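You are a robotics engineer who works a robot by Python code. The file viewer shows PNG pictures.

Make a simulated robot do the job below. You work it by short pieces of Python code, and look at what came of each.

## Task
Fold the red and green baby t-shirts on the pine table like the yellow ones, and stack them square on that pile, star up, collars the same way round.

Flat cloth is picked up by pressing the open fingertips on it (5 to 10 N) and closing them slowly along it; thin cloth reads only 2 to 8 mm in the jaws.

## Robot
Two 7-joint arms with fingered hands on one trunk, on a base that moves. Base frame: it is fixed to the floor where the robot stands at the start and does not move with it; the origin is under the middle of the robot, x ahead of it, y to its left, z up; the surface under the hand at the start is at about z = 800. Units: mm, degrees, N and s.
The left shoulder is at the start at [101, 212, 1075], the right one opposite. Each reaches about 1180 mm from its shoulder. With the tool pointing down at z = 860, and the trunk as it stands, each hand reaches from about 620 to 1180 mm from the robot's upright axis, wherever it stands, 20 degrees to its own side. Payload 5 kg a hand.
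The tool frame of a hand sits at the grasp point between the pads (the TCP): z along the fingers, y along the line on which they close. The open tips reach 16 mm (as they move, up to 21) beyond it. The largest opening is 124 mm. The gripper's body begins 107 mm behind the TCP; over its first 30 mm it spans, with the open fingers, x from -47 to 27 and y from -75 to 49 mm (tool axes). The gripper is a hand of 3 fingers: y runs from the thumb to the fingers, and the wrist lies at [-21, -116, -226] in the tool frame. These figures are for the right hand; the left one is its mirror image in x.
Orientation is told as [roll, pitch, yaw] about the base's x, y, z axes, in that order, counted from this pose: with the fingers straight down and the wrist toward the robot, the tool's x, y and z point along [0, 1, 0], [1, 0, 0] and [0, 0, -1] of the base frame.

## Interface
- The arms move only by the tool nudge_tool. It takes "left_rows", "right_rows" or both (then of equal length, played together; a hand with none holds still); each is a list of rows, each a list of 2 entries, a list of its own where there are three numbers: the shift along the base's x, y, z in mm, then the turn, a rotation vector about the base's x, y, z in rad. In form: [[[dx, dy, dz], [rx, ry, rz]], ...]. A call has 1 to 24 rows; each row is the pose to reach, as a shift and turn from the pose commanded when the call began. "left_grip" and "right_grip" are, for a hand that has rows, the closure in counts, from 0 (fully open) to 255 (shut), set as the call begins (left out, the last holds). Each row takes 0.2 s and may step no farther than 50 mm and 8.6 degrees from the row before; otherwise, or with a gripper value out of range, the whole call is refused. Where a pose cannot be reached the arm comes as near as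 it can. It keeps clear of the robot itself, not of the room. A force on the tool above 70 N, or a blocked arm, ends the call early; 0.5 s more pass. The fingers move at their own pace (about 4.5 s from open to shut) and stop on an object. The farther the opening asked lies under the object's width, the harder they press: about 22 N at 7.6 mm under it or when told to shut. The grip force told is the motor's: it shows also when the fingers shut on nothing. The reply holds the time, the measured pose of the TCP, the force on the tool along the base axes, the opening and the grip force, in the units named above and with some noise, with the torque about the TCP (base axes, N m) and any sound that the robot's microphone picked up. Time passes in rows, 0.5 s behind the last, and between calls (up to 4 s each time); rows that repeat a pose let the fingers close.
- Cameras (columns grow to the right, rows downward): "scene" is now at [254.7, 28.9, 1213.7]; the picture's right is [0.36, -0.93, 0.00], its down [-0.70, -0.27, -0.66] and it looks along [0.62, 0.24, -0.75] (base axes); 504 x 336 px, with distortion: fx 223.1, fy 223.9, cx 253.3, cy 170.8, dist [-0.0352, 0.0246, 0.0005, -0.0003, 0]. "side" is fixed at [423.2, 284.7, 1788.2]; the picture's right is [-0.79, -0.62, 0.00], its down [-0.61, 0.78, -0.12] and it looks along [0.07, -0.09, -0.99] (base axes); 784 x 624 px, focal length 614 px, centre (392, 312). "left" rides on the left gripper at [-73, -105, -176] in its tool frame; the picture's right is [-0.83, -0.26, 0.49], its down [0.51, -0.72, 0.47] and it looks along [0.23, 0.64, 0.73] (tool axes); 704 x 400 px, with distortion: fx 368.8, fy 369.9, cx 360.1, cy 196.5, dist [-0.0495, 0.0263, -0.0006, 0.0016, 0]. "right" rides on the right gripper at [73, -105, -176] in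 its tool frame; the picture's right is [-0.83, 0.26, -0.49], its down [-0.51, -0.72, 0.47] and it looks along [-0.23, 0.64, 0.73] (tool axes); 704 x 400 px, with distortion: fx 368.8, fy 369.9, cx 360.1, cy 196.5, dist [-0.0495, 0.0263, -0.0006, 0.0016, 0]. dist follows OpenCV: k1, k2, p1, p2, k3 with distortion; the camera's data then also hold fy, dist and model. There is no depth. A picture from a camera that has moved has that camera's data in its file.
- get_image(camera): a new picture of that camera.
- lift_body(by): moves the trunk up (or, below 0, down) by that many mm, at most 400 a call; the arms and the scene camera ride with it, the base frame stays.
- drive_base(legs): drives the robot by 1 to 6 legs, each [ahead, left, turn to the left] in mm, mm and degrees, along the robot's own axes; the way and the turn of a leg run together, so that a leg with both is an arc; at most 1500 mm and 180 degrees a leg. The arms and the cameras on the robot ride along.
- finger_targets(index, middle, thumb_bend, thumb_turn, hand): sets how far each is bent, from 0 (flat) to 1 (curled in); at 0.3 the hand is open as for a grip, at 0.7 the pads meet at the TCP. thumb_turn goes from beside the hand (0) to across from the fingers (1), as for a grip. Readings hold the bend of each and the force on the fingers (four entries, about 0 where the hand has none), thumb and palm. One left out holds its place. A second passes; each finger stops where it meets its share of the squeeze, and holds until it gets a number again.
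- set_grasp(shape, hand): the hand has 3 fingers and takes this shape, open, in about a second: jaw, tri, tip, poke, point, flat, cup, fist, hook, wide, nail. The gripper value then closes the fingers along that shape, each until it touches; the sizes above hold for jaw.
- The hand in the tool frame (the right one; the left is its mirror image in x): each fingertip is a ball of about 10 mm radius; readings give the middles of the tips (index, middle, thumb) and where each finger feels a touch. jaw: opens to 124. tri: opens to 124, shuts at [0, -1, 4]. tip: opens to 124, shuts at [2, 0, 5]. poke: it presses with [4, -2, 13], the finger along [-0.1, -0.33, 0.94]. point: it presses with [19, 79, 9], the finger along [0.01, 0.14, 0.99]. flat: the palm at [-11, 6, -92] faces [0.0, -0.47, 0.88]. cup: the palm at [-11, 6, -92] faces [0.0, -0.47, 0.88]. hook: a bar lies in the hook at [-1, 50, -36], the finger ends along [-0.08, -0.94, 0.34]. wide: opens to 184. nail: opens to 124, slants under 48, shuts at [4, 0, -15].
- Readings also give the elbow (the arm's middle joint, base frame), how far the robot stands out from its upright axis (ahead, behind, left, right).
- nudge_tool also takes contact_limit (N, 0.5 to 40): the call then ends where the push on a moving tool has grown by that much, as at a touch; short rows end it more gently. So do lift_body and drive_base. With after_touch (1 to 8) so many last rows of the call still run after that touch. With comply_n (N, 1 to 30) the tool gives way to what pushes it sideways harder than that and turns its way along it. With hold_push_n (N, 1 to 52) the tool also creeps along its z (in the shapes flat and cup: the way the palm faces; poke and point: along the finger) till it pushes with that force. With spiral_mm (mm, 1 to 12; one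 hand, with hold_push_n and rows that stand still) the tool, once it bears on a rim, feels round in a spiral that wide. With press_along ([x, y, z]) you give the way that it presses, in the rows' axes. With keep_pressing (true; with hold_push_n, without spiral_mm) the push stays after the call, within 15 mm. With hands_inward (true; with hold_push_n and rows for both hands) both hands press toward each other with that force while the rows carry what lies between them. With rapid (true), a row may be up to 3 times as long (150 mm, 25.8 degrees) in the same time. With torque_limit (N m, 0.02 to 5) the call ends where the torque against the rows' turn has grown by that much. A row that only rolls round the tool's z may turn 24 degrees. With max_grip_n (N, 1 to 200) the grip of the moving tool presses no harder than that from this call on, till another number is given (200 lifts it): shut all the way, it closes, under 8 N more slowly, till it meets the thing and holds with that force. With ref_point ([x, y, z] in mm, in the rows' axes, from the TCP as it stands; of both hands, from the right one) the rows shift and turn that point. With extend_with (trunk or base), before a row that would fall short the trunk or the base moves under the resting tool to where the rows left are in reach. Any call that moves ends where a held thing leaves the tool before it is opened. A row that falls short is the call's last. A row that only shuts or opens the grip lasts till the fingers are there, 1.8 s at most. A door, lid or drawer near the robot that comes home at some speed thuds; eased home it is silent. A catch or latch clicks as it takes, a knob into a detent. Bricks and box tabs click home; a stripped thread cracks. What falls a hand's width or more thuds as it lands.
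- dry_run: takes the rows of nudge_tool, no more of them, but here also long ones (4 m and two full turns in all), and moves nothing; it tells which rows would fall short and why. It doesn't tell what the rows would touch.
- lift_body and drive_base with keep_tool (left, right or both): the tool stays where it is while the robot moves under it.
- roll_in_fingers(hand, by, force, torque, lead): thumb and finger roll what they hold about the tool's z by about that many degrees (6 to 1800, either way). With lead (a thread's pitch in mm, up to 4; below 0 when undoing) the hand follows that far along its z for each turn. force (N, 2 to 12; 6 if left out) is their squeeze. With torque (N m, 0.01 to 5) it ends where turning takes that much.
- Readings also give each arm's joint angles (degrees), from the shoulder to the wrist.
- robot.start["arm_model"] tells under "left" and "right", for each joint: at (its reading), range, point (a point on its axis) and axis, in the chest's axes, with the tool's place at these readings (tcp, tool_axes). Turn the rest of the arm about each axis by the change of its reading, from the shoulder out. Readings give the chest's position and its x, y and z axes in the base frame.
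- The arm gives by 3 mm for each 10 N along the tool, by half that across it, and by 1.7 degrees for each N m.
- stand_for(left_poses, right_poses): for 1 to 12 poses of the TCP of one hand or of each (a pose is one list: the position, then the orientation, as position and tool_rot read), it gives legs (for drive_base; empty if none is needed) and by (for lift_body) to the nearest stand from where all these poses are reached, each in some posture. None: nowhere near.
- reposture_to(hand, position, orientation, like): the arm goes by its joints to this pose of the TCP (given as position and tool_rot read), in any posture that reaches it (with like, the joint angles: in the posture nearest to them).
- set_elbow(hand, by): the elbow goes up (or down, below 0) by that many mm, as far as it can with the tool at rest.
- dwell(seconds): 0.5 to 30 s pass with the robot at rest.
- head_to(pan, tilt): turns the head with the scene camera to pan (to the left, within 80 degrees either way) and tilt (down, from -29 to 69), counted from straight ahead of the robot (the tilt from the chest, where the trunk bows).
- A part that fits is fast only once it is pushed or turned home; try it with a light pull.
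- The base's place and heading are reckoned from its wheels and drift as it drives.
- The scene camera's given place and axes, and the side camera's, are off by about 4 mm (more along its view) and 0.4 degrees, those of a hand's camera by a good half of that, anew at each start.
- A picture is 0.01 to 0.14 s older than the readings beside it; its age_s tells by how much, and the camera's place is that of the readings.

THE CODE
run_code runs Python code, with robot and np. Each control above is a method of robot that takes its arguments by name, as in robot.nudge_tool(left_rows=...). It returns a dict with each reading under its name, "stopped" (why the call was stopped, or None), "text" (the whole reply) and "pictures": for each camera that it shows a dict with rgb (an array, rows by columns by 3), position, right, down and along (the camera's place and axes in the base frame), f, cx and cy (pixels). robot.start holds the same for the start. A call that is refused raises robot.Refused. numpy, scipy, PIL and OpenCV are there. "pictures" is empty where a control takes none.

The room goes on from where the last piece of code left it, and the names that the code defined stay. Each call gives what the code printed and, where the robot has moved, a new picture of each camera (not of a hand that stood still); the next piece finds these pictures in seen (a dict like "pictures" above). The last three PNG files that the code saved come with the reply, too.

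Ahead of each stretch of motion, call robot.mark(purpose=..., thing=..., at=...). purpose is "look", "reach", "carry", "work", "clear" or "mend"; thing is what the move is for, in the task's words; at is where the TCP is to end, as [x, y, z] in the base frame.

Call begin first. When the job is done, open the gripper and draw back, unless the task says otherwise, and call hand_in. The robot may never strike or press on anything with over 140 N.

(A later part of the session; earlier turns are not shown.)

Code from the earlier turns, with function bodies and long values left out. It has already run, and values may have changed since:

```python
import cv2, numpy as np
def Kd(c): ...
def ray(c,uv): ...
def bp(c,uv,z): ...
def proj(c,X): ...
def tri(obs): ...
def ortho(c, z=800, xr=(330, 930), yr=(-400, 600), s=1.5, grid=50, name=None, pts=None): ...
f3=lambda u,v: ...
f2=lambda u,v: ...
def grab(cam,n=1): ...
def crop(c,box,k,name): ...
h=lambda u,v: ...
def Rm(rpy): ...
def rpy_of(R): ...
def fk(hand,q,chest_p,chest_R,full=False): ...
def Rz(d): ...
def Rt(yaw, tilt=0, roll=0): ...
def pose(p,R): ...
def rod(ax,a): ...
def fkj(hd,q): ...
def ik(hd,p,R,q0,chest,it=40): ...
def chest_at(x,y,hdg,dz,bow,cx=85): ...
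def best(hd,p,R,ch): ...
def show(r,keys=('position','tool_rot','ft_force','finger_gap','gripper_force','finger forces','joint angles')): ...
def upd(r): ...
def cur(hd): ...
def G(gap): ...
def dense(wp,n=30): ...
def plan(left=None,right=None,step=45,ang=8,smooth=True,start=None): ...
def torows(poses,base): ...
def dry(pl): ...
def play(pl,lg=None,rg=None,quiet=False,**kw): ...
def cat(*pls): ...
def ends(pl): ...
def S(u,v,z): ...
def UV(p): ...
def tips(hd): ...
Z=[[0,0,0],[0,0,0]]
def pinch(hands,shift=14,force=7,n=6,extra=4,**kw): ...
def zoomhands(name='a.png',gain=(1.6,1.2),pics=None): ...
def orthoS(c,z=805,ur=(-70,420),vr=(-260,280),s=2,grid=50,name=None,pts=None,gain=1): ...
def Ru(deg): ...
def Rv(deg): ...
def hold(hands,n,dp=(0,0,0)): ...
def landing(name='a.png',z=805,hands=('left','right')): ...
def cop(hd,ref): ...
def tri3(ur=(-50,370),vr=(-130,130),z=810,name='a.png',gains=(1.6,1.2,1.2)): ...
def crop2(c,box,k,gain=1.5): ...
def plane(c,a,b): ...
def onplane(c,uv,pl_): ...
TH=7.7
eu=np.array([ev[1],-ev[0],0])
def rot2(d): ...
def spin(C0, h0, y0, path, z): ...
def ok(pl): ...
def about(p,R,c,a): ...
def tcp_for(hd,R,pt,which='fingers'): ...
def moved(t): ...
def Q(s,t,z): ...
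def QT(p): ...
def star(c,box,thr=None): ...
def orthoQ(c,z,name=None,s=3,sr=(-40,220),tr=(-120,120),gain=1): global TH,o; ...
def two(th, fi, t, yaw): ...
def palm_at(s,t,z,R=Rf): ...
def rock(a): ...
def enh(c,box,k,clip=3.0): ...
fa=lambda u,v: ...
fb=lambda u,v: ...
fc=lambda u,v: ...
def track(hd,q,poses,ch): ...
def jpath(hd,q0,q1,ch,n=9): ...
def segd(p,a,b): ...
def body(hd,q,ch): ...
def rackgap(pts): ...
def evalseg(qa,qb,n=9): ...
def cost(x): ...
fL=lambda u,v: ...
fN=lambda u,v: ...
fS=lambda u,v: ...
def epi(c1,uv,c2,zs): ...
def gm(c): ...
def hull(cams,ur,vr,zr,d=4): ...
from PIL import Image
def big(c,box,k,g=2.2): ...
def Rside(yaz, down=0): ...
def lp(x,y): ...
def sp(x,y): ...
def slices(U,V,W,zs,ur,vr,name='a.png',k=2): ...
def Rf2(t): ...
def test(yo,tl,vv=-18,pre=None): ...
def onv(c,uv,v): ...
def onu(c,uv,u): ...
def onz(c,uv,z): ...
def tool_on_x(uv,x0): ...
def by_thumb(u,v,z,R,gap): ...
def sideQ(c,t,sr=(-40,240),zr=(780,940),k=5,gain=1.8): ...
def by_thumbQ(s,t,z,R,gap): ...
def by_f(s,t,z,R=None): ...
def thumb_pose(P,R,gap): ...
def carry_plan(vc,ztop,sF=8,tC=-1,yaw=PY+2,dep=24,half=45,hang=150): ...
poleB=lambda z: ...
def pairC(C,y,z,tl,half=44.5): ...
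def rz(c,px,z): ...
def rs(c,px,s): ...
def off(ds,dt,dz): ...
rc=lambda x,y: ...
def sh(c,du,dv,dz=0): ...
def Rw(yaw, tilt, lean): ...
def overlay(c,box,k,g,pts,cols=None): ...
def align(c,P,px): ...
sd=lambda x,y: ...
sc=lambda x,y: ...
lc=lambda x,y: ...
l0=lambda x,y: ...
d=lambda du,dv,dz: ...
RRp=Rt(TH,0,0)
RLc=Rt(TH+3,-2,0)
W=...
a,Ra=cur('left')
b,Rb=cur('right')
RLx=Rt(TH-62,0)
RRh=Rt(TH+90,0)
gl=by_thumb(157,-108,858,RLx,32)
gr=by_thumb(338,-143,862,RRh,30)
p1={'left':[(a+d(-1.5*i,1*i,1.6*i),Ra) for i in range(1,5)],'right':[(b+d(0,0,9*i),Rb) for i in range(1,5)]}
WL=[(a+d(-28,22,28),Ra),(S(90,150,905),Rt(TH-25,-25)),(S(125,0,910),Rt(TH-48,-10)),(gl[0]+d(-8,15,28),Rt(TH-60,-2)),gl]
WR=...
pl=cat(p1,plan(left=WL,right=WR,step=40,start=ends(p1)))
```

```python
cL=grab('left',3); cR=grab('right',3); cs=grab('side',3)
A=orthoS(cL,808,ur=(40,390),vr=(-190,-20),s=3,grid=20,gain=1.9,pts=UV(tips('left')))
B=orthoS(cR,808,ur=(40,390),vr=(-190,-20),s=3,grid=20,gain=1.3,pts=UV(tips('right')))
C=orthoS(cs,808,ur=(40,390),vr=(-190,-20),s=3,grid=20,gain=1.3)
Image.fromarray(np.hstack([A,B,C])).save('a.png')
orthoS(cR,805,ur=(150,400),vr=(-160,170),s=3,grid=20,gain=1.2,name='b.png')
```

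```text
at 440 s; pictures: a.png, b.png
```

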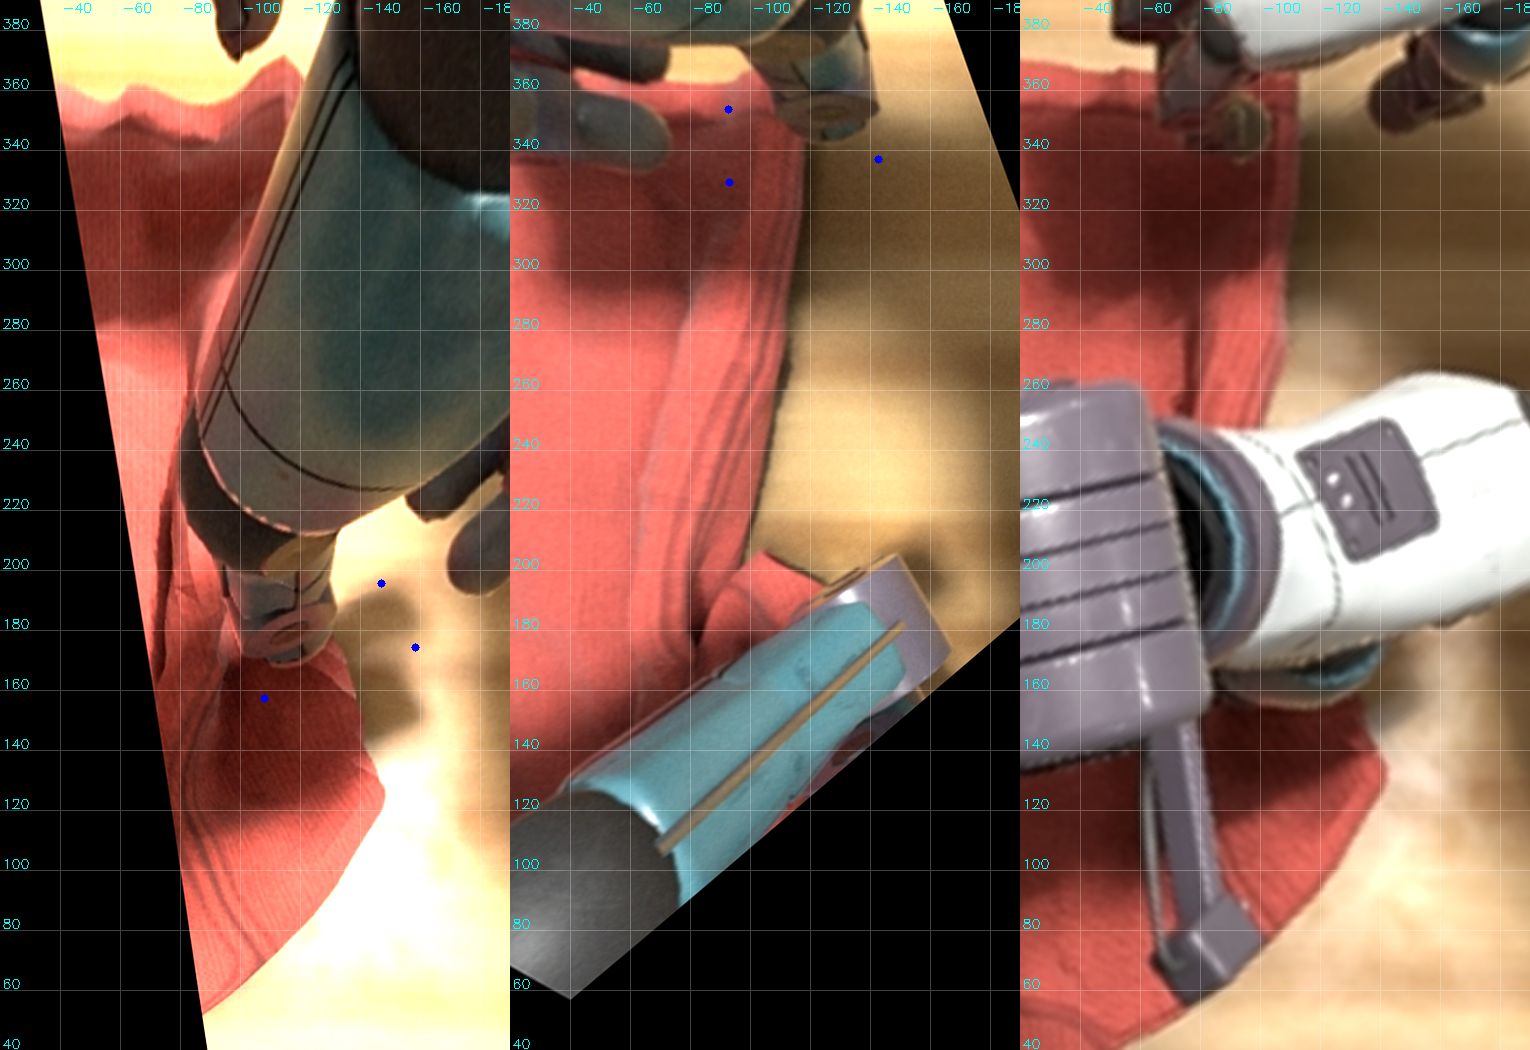

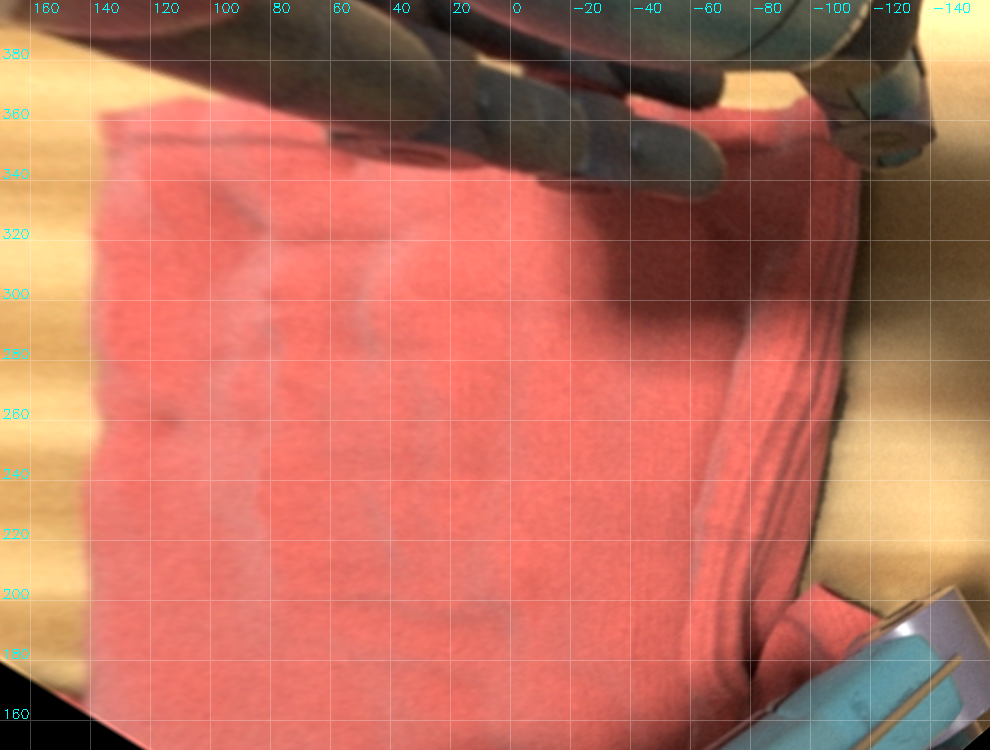

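```python
gl=by_thumb(159,-112,816,RLx,32); gr=by_thumb(337,-137,816,RRh,30)
pl=plan(left=[gl],right=[gr],step=14)
if ok(pl):
    r=play(pl,quiet=True)
    if not r['stopped']:
        r=upd(robot.nudge_tool(left_rows=[Z]*4,right_rows=[Z]*4,hold_push_n=8)); show(r)
        r=pinch(['left','right'],shift={'left':-16,'right':16},force=7)
        zoomhands('a.png',gain=(2.0,1.4))
```

```text
dry: every row is in reach
left fingertips at the last pose, as now bent (base frame): [[621.0, 154.0, 815.0], [640.0, 168.0, 815.0], [597.0, 202.0, 817.0]]
right fingertips at the last pose, as now bent (base frame): [[763.0, 248.0, 815.0], [787.0, 251.0, 816.0], [778.0, 199.0, 816.0]]
t 443.7 stopped None
  left position=[612.2, 179.1, 814.0] tool_rot=[0.0, 0.3, -54.3] ft_force=[0.1, 0.3, 10.3] finger_gap=32.5 gripper_force=0.0 finger forces=[2.0, 0.1, 0.1, 0.0, 0.0, 0.0] joint angles=[79.6, 26.5, -90.6, 98.7, 53.1, -45.7, 17.1]
  right position=[773.9, 226.2, 815.9] tool_rot=[0.0, -0.4, 97.8] ft_force=[0.3, -0.7, 10.3] finger_gap=29.4 gripper_force=0.1 finger forces=[0.1, 0.0, 0.0, 0.0, 1.9, 0.0] joint angles=[69.7, 26.7, -55.4, 64.4, 88.4, -71.9, -68.5]
t 446.2 stopped None
  left position=[603.2, 192.7, 814.2] tool_rot=[0.0, 0.1, -54.3] ft_force=[-1.6, 1.1, 6.3] finger_gap=0.0 gripper_force=22.1 finger forces=[0.1, 0.1, 0.0, 0.1, 0.0, 0.1] joint angles=[79.2, 28.5, -90.4, 100.8, 52.5, -45.6, 17.3]
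  right position=[771.7, 241.6, 815.9] tool_rot=[-0.1, 0.1, 97.8] ft_force=[-0.8, -1.6, 6.1] finger_gap=0.0 gripper_force=22.0 finger forces=[0.0, 0.0, 0.1, 0.0, 6.2, 0.0] joint angles=[69.9, 25.7, -55.9, 64.8, 87.2, -71.6, -66.9]
at 446 s; pictures: scene, right, left, side, a.png
```

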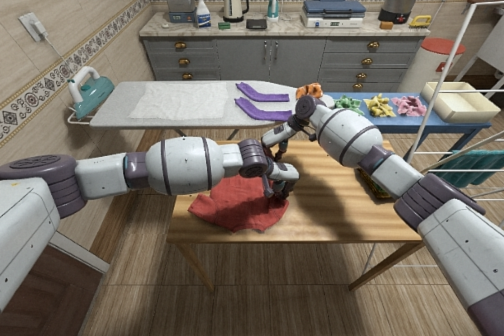

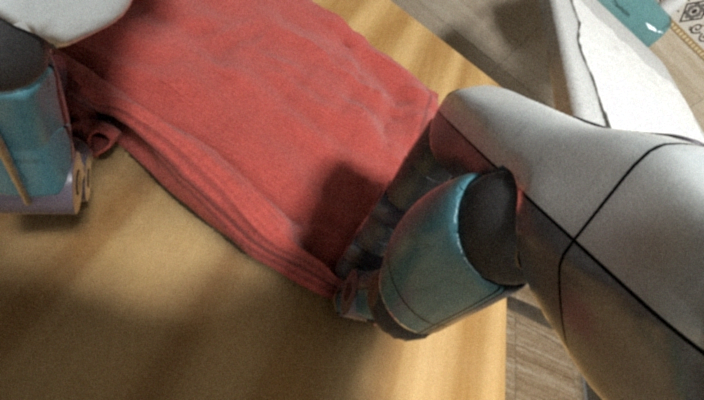

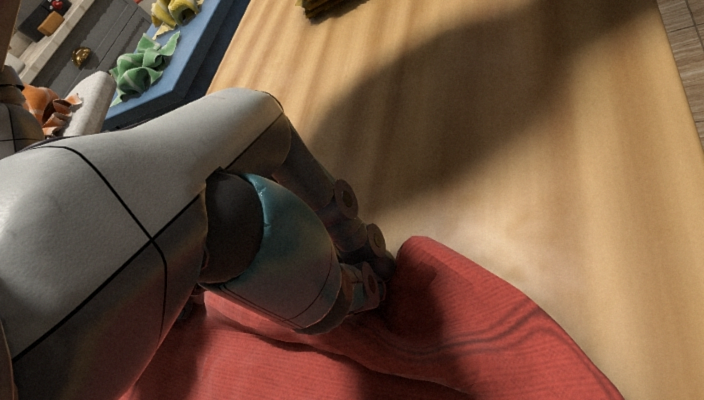

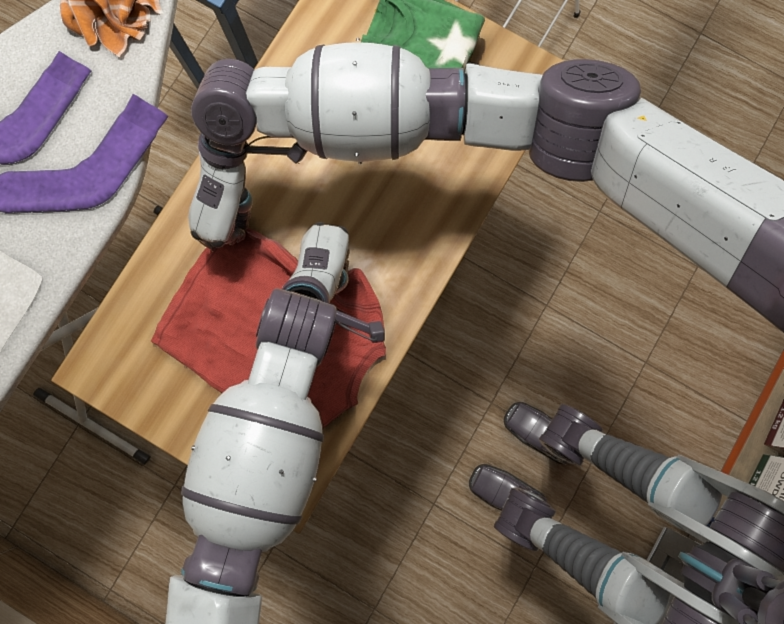

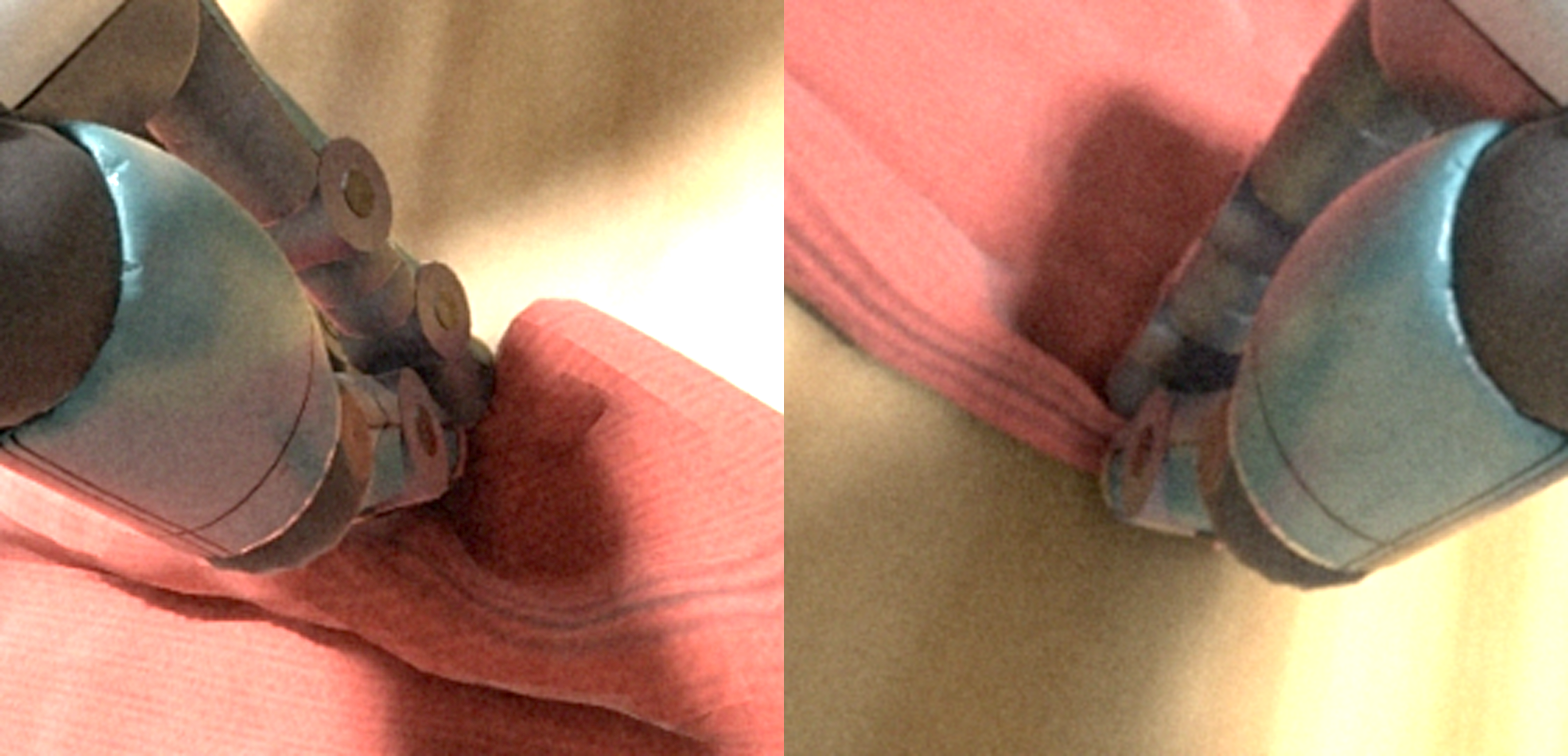

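```python
def RL_(yaw,th): return Ru(-th)@Rt(TH+yaw)
WL=[(S(162,-123,832),RL_(-63,1)),(S(146,-124,862),RL_(-72,8)),(S(133,-100,893),RL_(-82,18)),(S(128,-66,902),RL_(-87,28))]
WR=[(S(337,-97,826),RL_(90,1)),(S(338,-97,839),RL_(90,8)),(S(339,-87,850),RL_(90,18)),(S(339,-68,855),RL_(90,28))]
pl=plan(left=WL,right=WR,step=18,ang=6)
WL2=[(S(126,-22,885),RL_(-88,42)),(S(126,9,848),RL_(-88,52))]
WR2=[(S(339,-42,849),RL_(90,42)),(S(339,-24,837),RL_(90,52))]
if ok(cat(pl,plan(left=WL2,right=WR2,start=ends(pl)))):
    robot.mark(purpose='work',thing='red t-shirt',at=WL2[-1][0].round().tolist())
    r=play(pl)
```

```text
dry: every row is in reach
left fingertips at the last pose, as now bent (base frame): [[539.0, 312.0, 842.0], [566.0, 313.0, 843.0], [549.0, 319.0, 836.0]]
right fingertips at the last pose, as now bent (base frame): [[762.0, 309.0, 827.0], [781.0, 312.0, 830.0], [769.0, 301.0, 841.0]]
t 449.1 stopped None
  left position=[561.6, 243.5, 897.5] tool_rot=[-1.7, -28.0, -79.0] ft_force=[-0.3, 0.2, 0.3] finger_gap=0.0 gripper_force=22.0 finger forces=[0.0, 0.0, 0.0, 0.0, 0.0, 0.0] joint angles=[70.3, 43.2, -77.7, 104.2, 113.8, -32.7, -59.3]
  right position=[771.1, 269.1, 850.8] tool_rot=[-0.2, 27.7, 97.7] ft_force=[0.2, -0.3, -0.4] finger_gap=0.0 gripper_force=22.2 finger forces=[0.1, 0.0, 0.0, 0.0, 0.0, 0.1] joint angles=[79.9, 18.6, -69.0, 65.8, 68.6, -82.8, -48.0]
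at 449 s; pictures: scene, right, left, side
```

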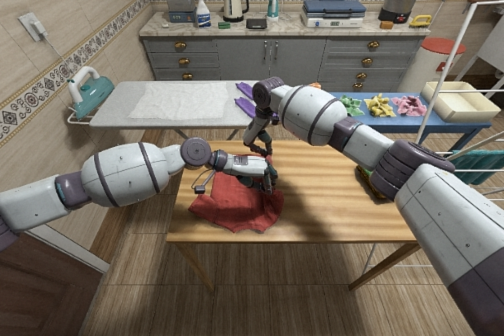

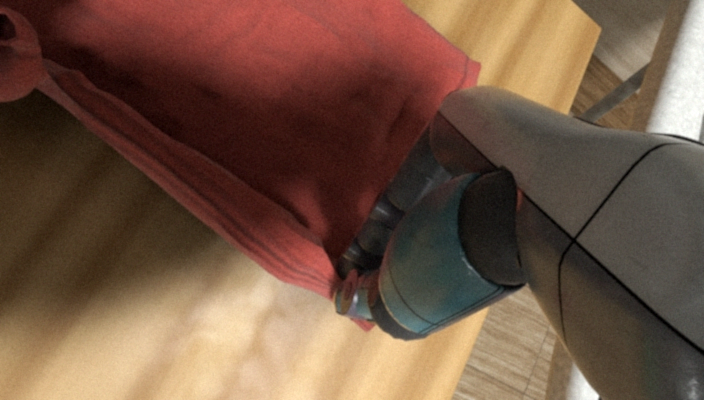

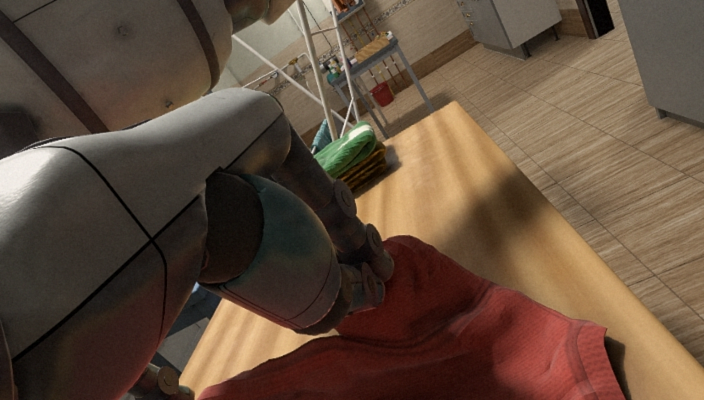

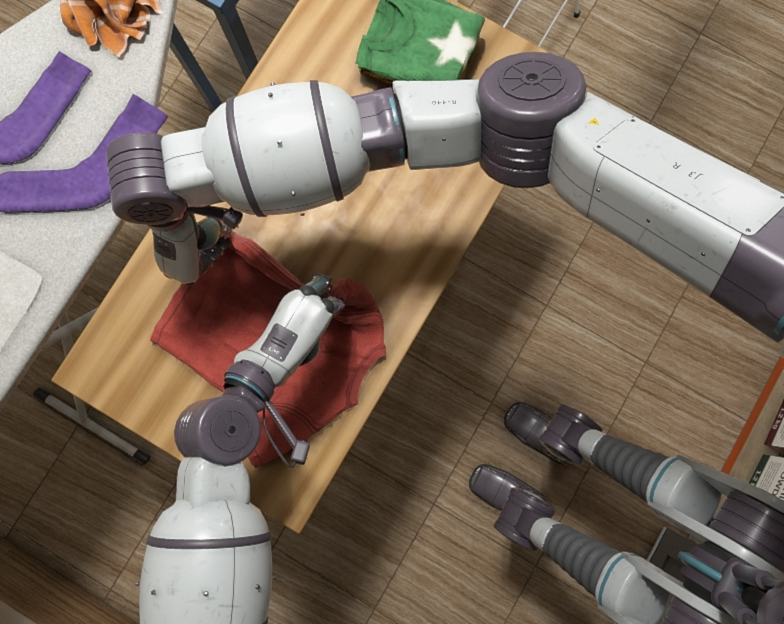

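```python
pl=plan(left=WL2,right=WR2,step=18,ang=6)
if ok(pl):
    r=play(pl)
    cs=grab('side',2); cL=grab('left',2); cR=grab('right',2); cc=grab('scene',3)
    Image.fromarray(np.hstack([orthoS(cs,810,ur=(0,400),vr=(-130,130),s=2.6,grid=20,gain=1.5),orthoS(cR,810,ur=(0,400),vr=(-130,130),s=2.6,grid=20,gain=1.8)])).save('a.png')
    Image.fromarray(big(cL,(200,150,704,400),3,2.2)).save('b.png')
```

```text
dry: every row is in reach
left fingertips at the last pose, as now bent (base frame): [[541.0, 310.0, 847.0], [567.0, 312.0, 847.0], [550.0, 318.0, 840.0]]
right fingertips at the last pose, as now bent (base frame): [[762.0, 309.0, 831.0], [780.0, 312.0, 834.0], [769.0, 300.0, 845.0]]
t 451.7 stopped None
  left position=[550.3, 315.5, 848.2] tool_rot=[-2.7, -51.7, -79.0] ft_force=[-0.8, -0.2, 0.4] finger_gap=0.0 gripper_force=22.4 finger forces=[0.0, 0.1, 0.0, 0.0, 0.0, 0.0] joint angles=[43.7, 40.8, -51.1, 90.2, 142.7, -52.3, -100.1]
  right position=[765.8, 311.7, 836.9] tool_rot=[0.2, 52.0, 97.7] ft_force=[0.3, -0.3, -0.5] finger_gap=0.0 gripper_force=22.2 finger forces=[0.0, 0.1, 0.0, 0.0, 0.1, 0.1] joint angles=[84.9, 3.3, -81.7, 50.0, 58.3, -92.0, -42.4]
at 452 s; pictures: scene, right, left, side, a.png, b.png
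```

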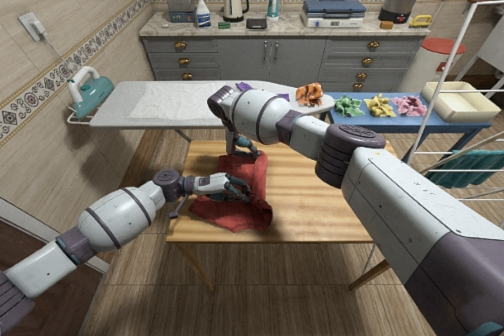

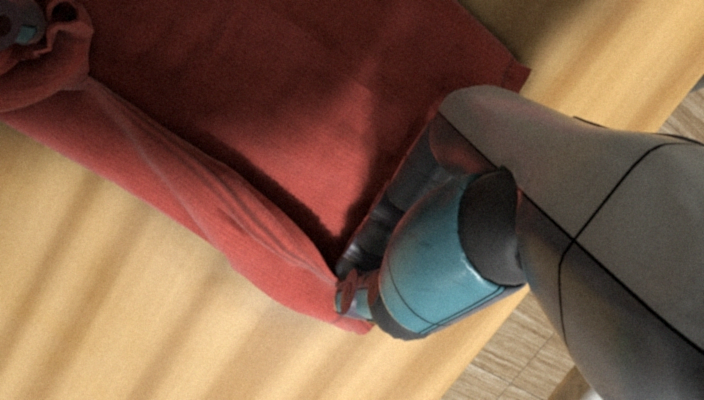

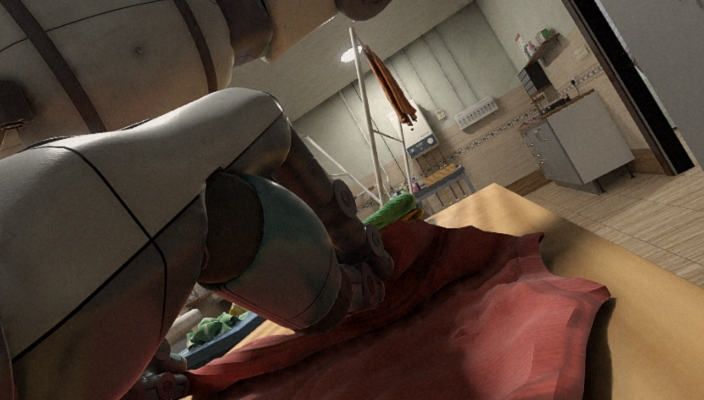

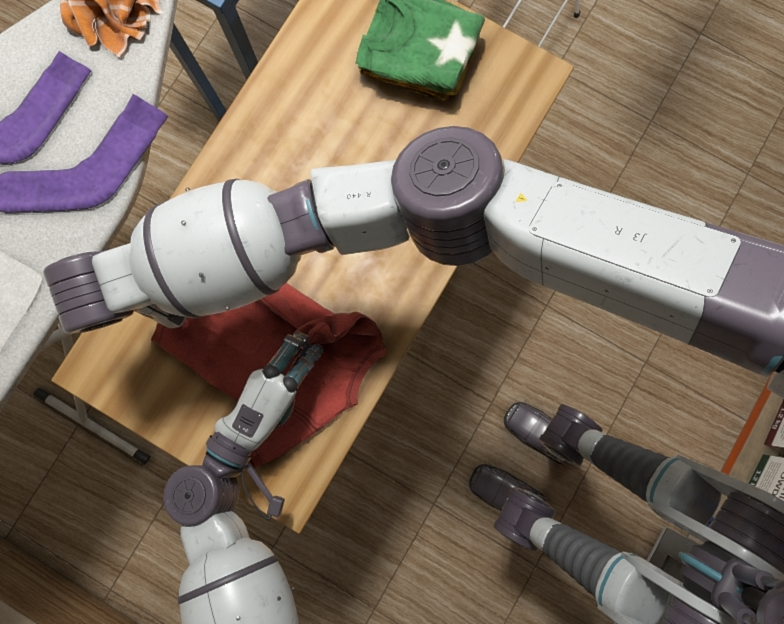

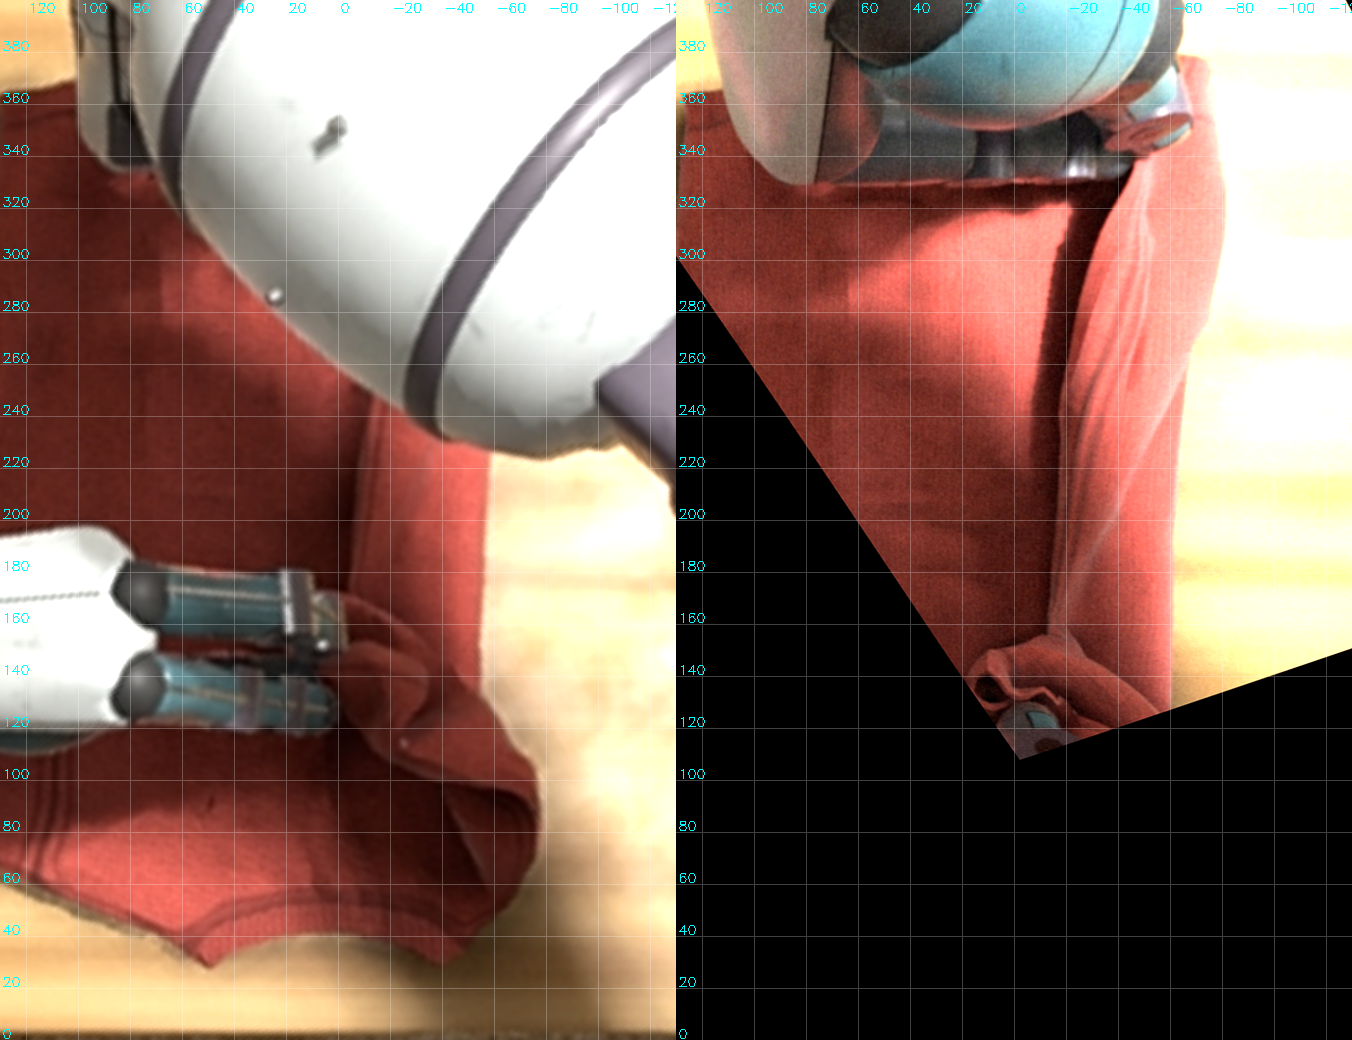

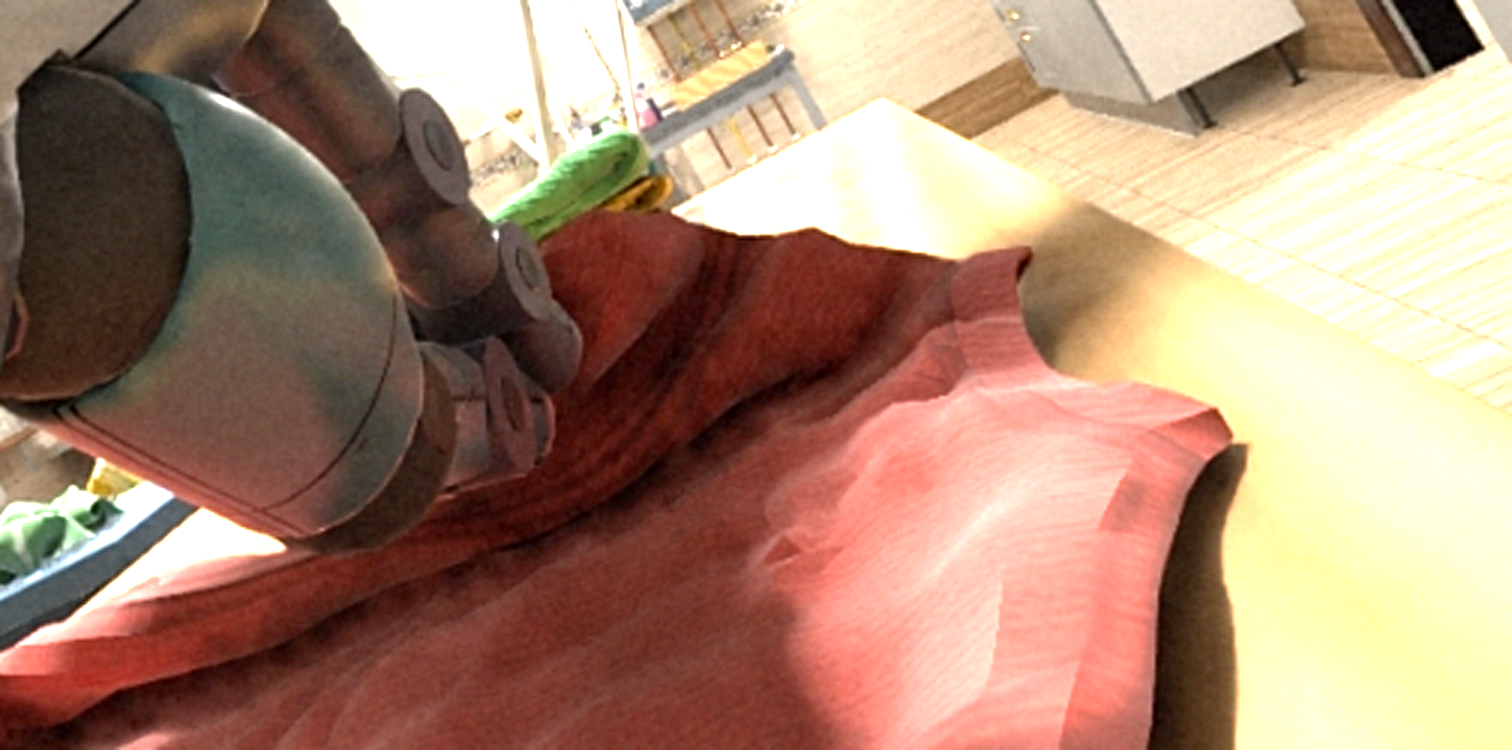

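```python
a,Ra=cur('left'); b,Rb=cur('right')
RL6=Rz(-12)@Ra
pl=plan(left=[(a+d(-8,9,-3),RL6)],step=6,ang=4)
if ok(pl):
    r=play(pl,quiet=True); a,Ra=cur('left')
    p1={'left':[(a+d(0,1.5*i,2*i),Ra) for i in range(1,6)],'right':[(b+d(0,1*i,2*i),Rb) for i in range(1,6)]}
    WL=[(a+d(5,45,24),Ra),(S(170,130,905),RL_(-92,30))]
    WR=[(b+d(0,35,28),Rb),(S(320,10,915),RL_(90,30))]
    pl=cat(p1,plan(left=WL,right=WR,step=30,start=ends(p1)))
    if ok(pl):
        robot.mark(purpose='clear',thing='red t-shirt',at=WL[-1][0].round().tolist())
        r=play(pl,G(30),G(32))
        cs=grab('side',2); cL=grab('left',2); cR=grab('right',2); cc=grab('scene',3)
        Image.fromarray(np.hstack([orthoS(c,810,ur=(0,400),vr=(-110,230),s=1.5,grid=20,gain=g_) for c,g_ in ((cs,1.5),(cL,2),(cR,1.6))])).save('a.png')
        Image.fromarray(big(cL,(200,150,704,400),3,2.2)).save('b.png')
```

```text
dry: every row is in reach
left fingertips at the last pose, as now bent (base frame): [[531.0, 320.0, 844.0], [555.0, 317.0, 845.0], [542.0, 326.0, 837.0]]
dry: every row is in reach
left fingertips at the last pose, as now bent (base frame): [[568.0, 439.0, 902.0], [594.0, 440.0, 902.0], [578.0, 449.0, 898.0]]
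right fingertips at the last pose, as now bent (base frame): [[737.0, 343.0, 909.0], [756.0, 344.0, 912.0], [745.0, 330.0, 918.0]]
t 457.2 stopped None
  left position=[577.5, 442.8, 905.4] tool_rot=[0.8, -29.9, -84.3] ft_force=[-0.6, 0.0, 0.3] finger_gap=28.6 gripper_force=0.1 finger forces=[0.0, 0.1, 0.0, 0.1, 0.0, 0.1] joint angles=[58.6, 52.5, -56.7, 94.2, 128.3, -57.1, -82.6]
  right position=[741.7, 341.8, 915.6] tool_rot=[0.0, 30.3, 97.9] ft_force=[0.5, 0.0, -0.5] finger_gap=31.8 gripper_force=0.0 finger forces=[0.0, 0.0, 0.0, 0.0, 0.1, 0.0] joint angles=[83.9, 13.3, -69.8, 68.7, 67.8, -89.1, -39.8]
at 457 s; pictures: scene, right, left, side, a.png, b.png
```

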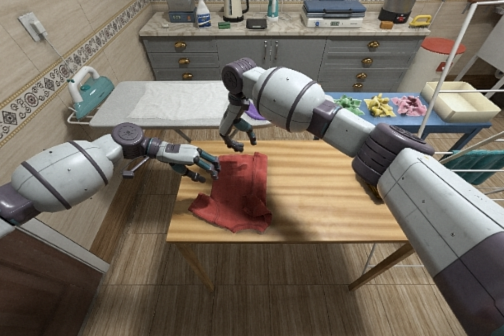

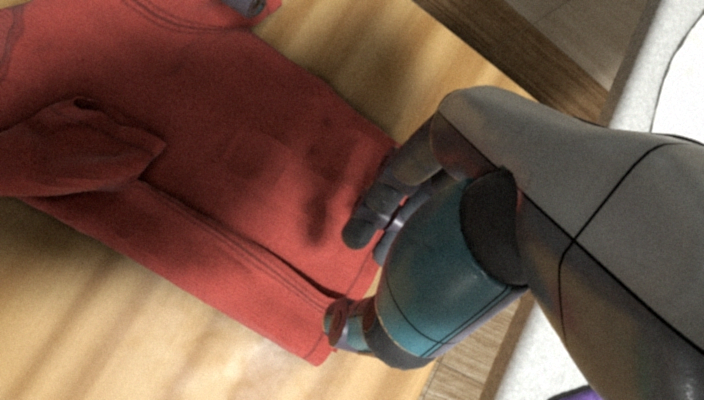

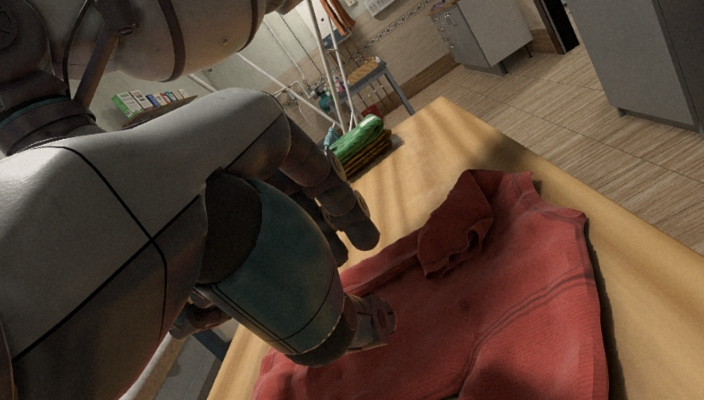

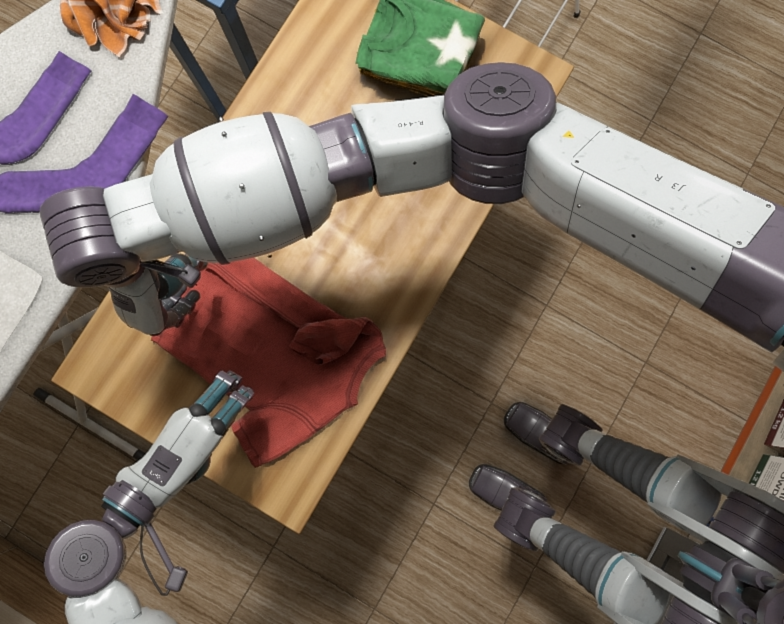

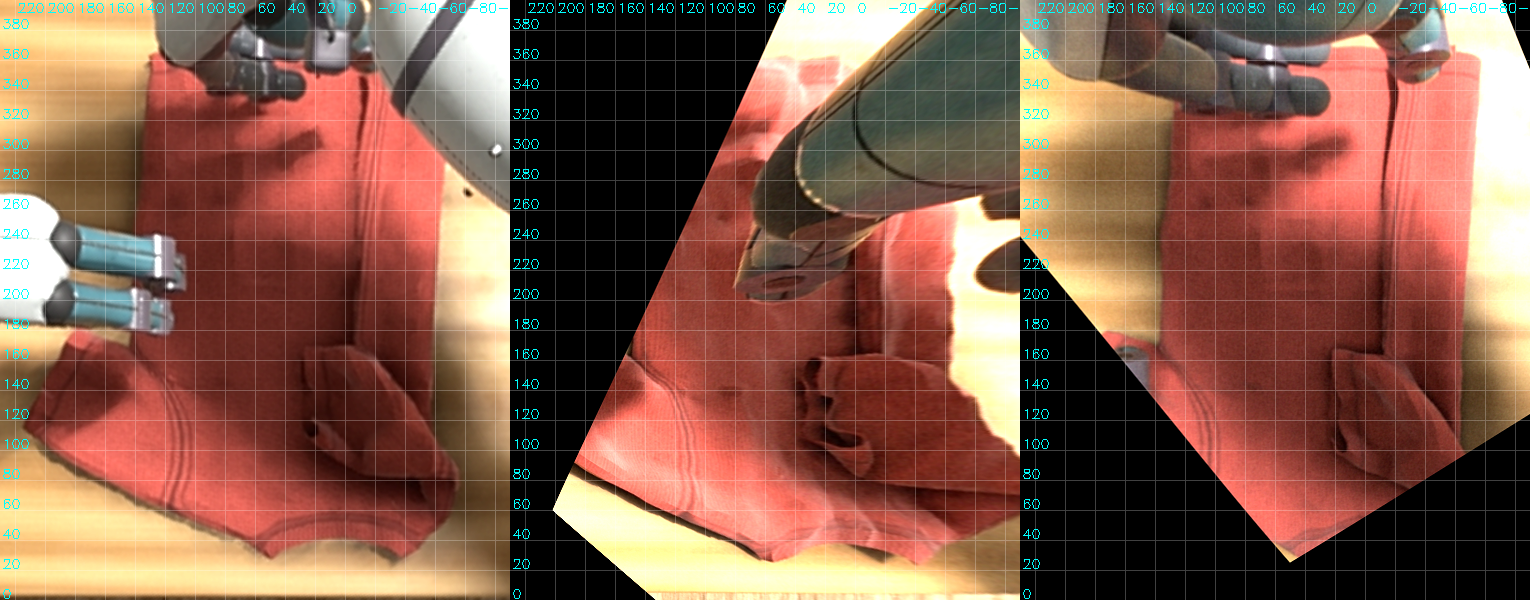

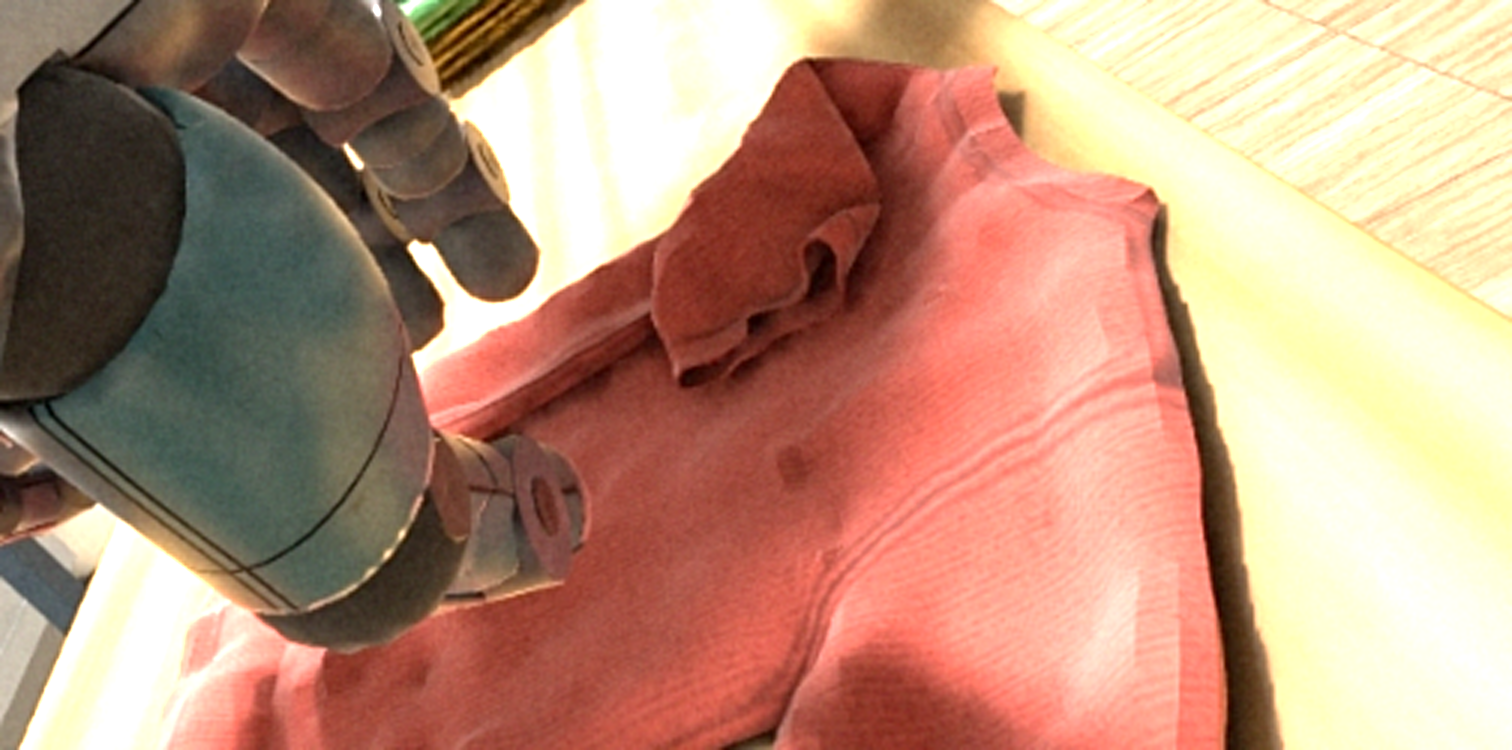

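```python
cs=grab('side',6); cL=grab('left',6); cR=grab('right',6)
Image.fromarray(big(cL,(400,155,560,295),8,2.4)).save('a.png')
Image.fromarray(big(cR,(0,70,190,230),7,2.2)).save('b.png')
orthoS(cs,820,ur=(10,210),vr=(-100,80),s=6,grid=20,gain=2.0,name='c.png')
print(UV(cL['position']),cL['position'][2],UV(cR['position']),cR['position'][2])
```

```text
[101.95114894 310.88632242] 1004.4 [247.18824302   6.58271333] 1120.7
at 457 s; pictures: a.png, b.png, c.png
```

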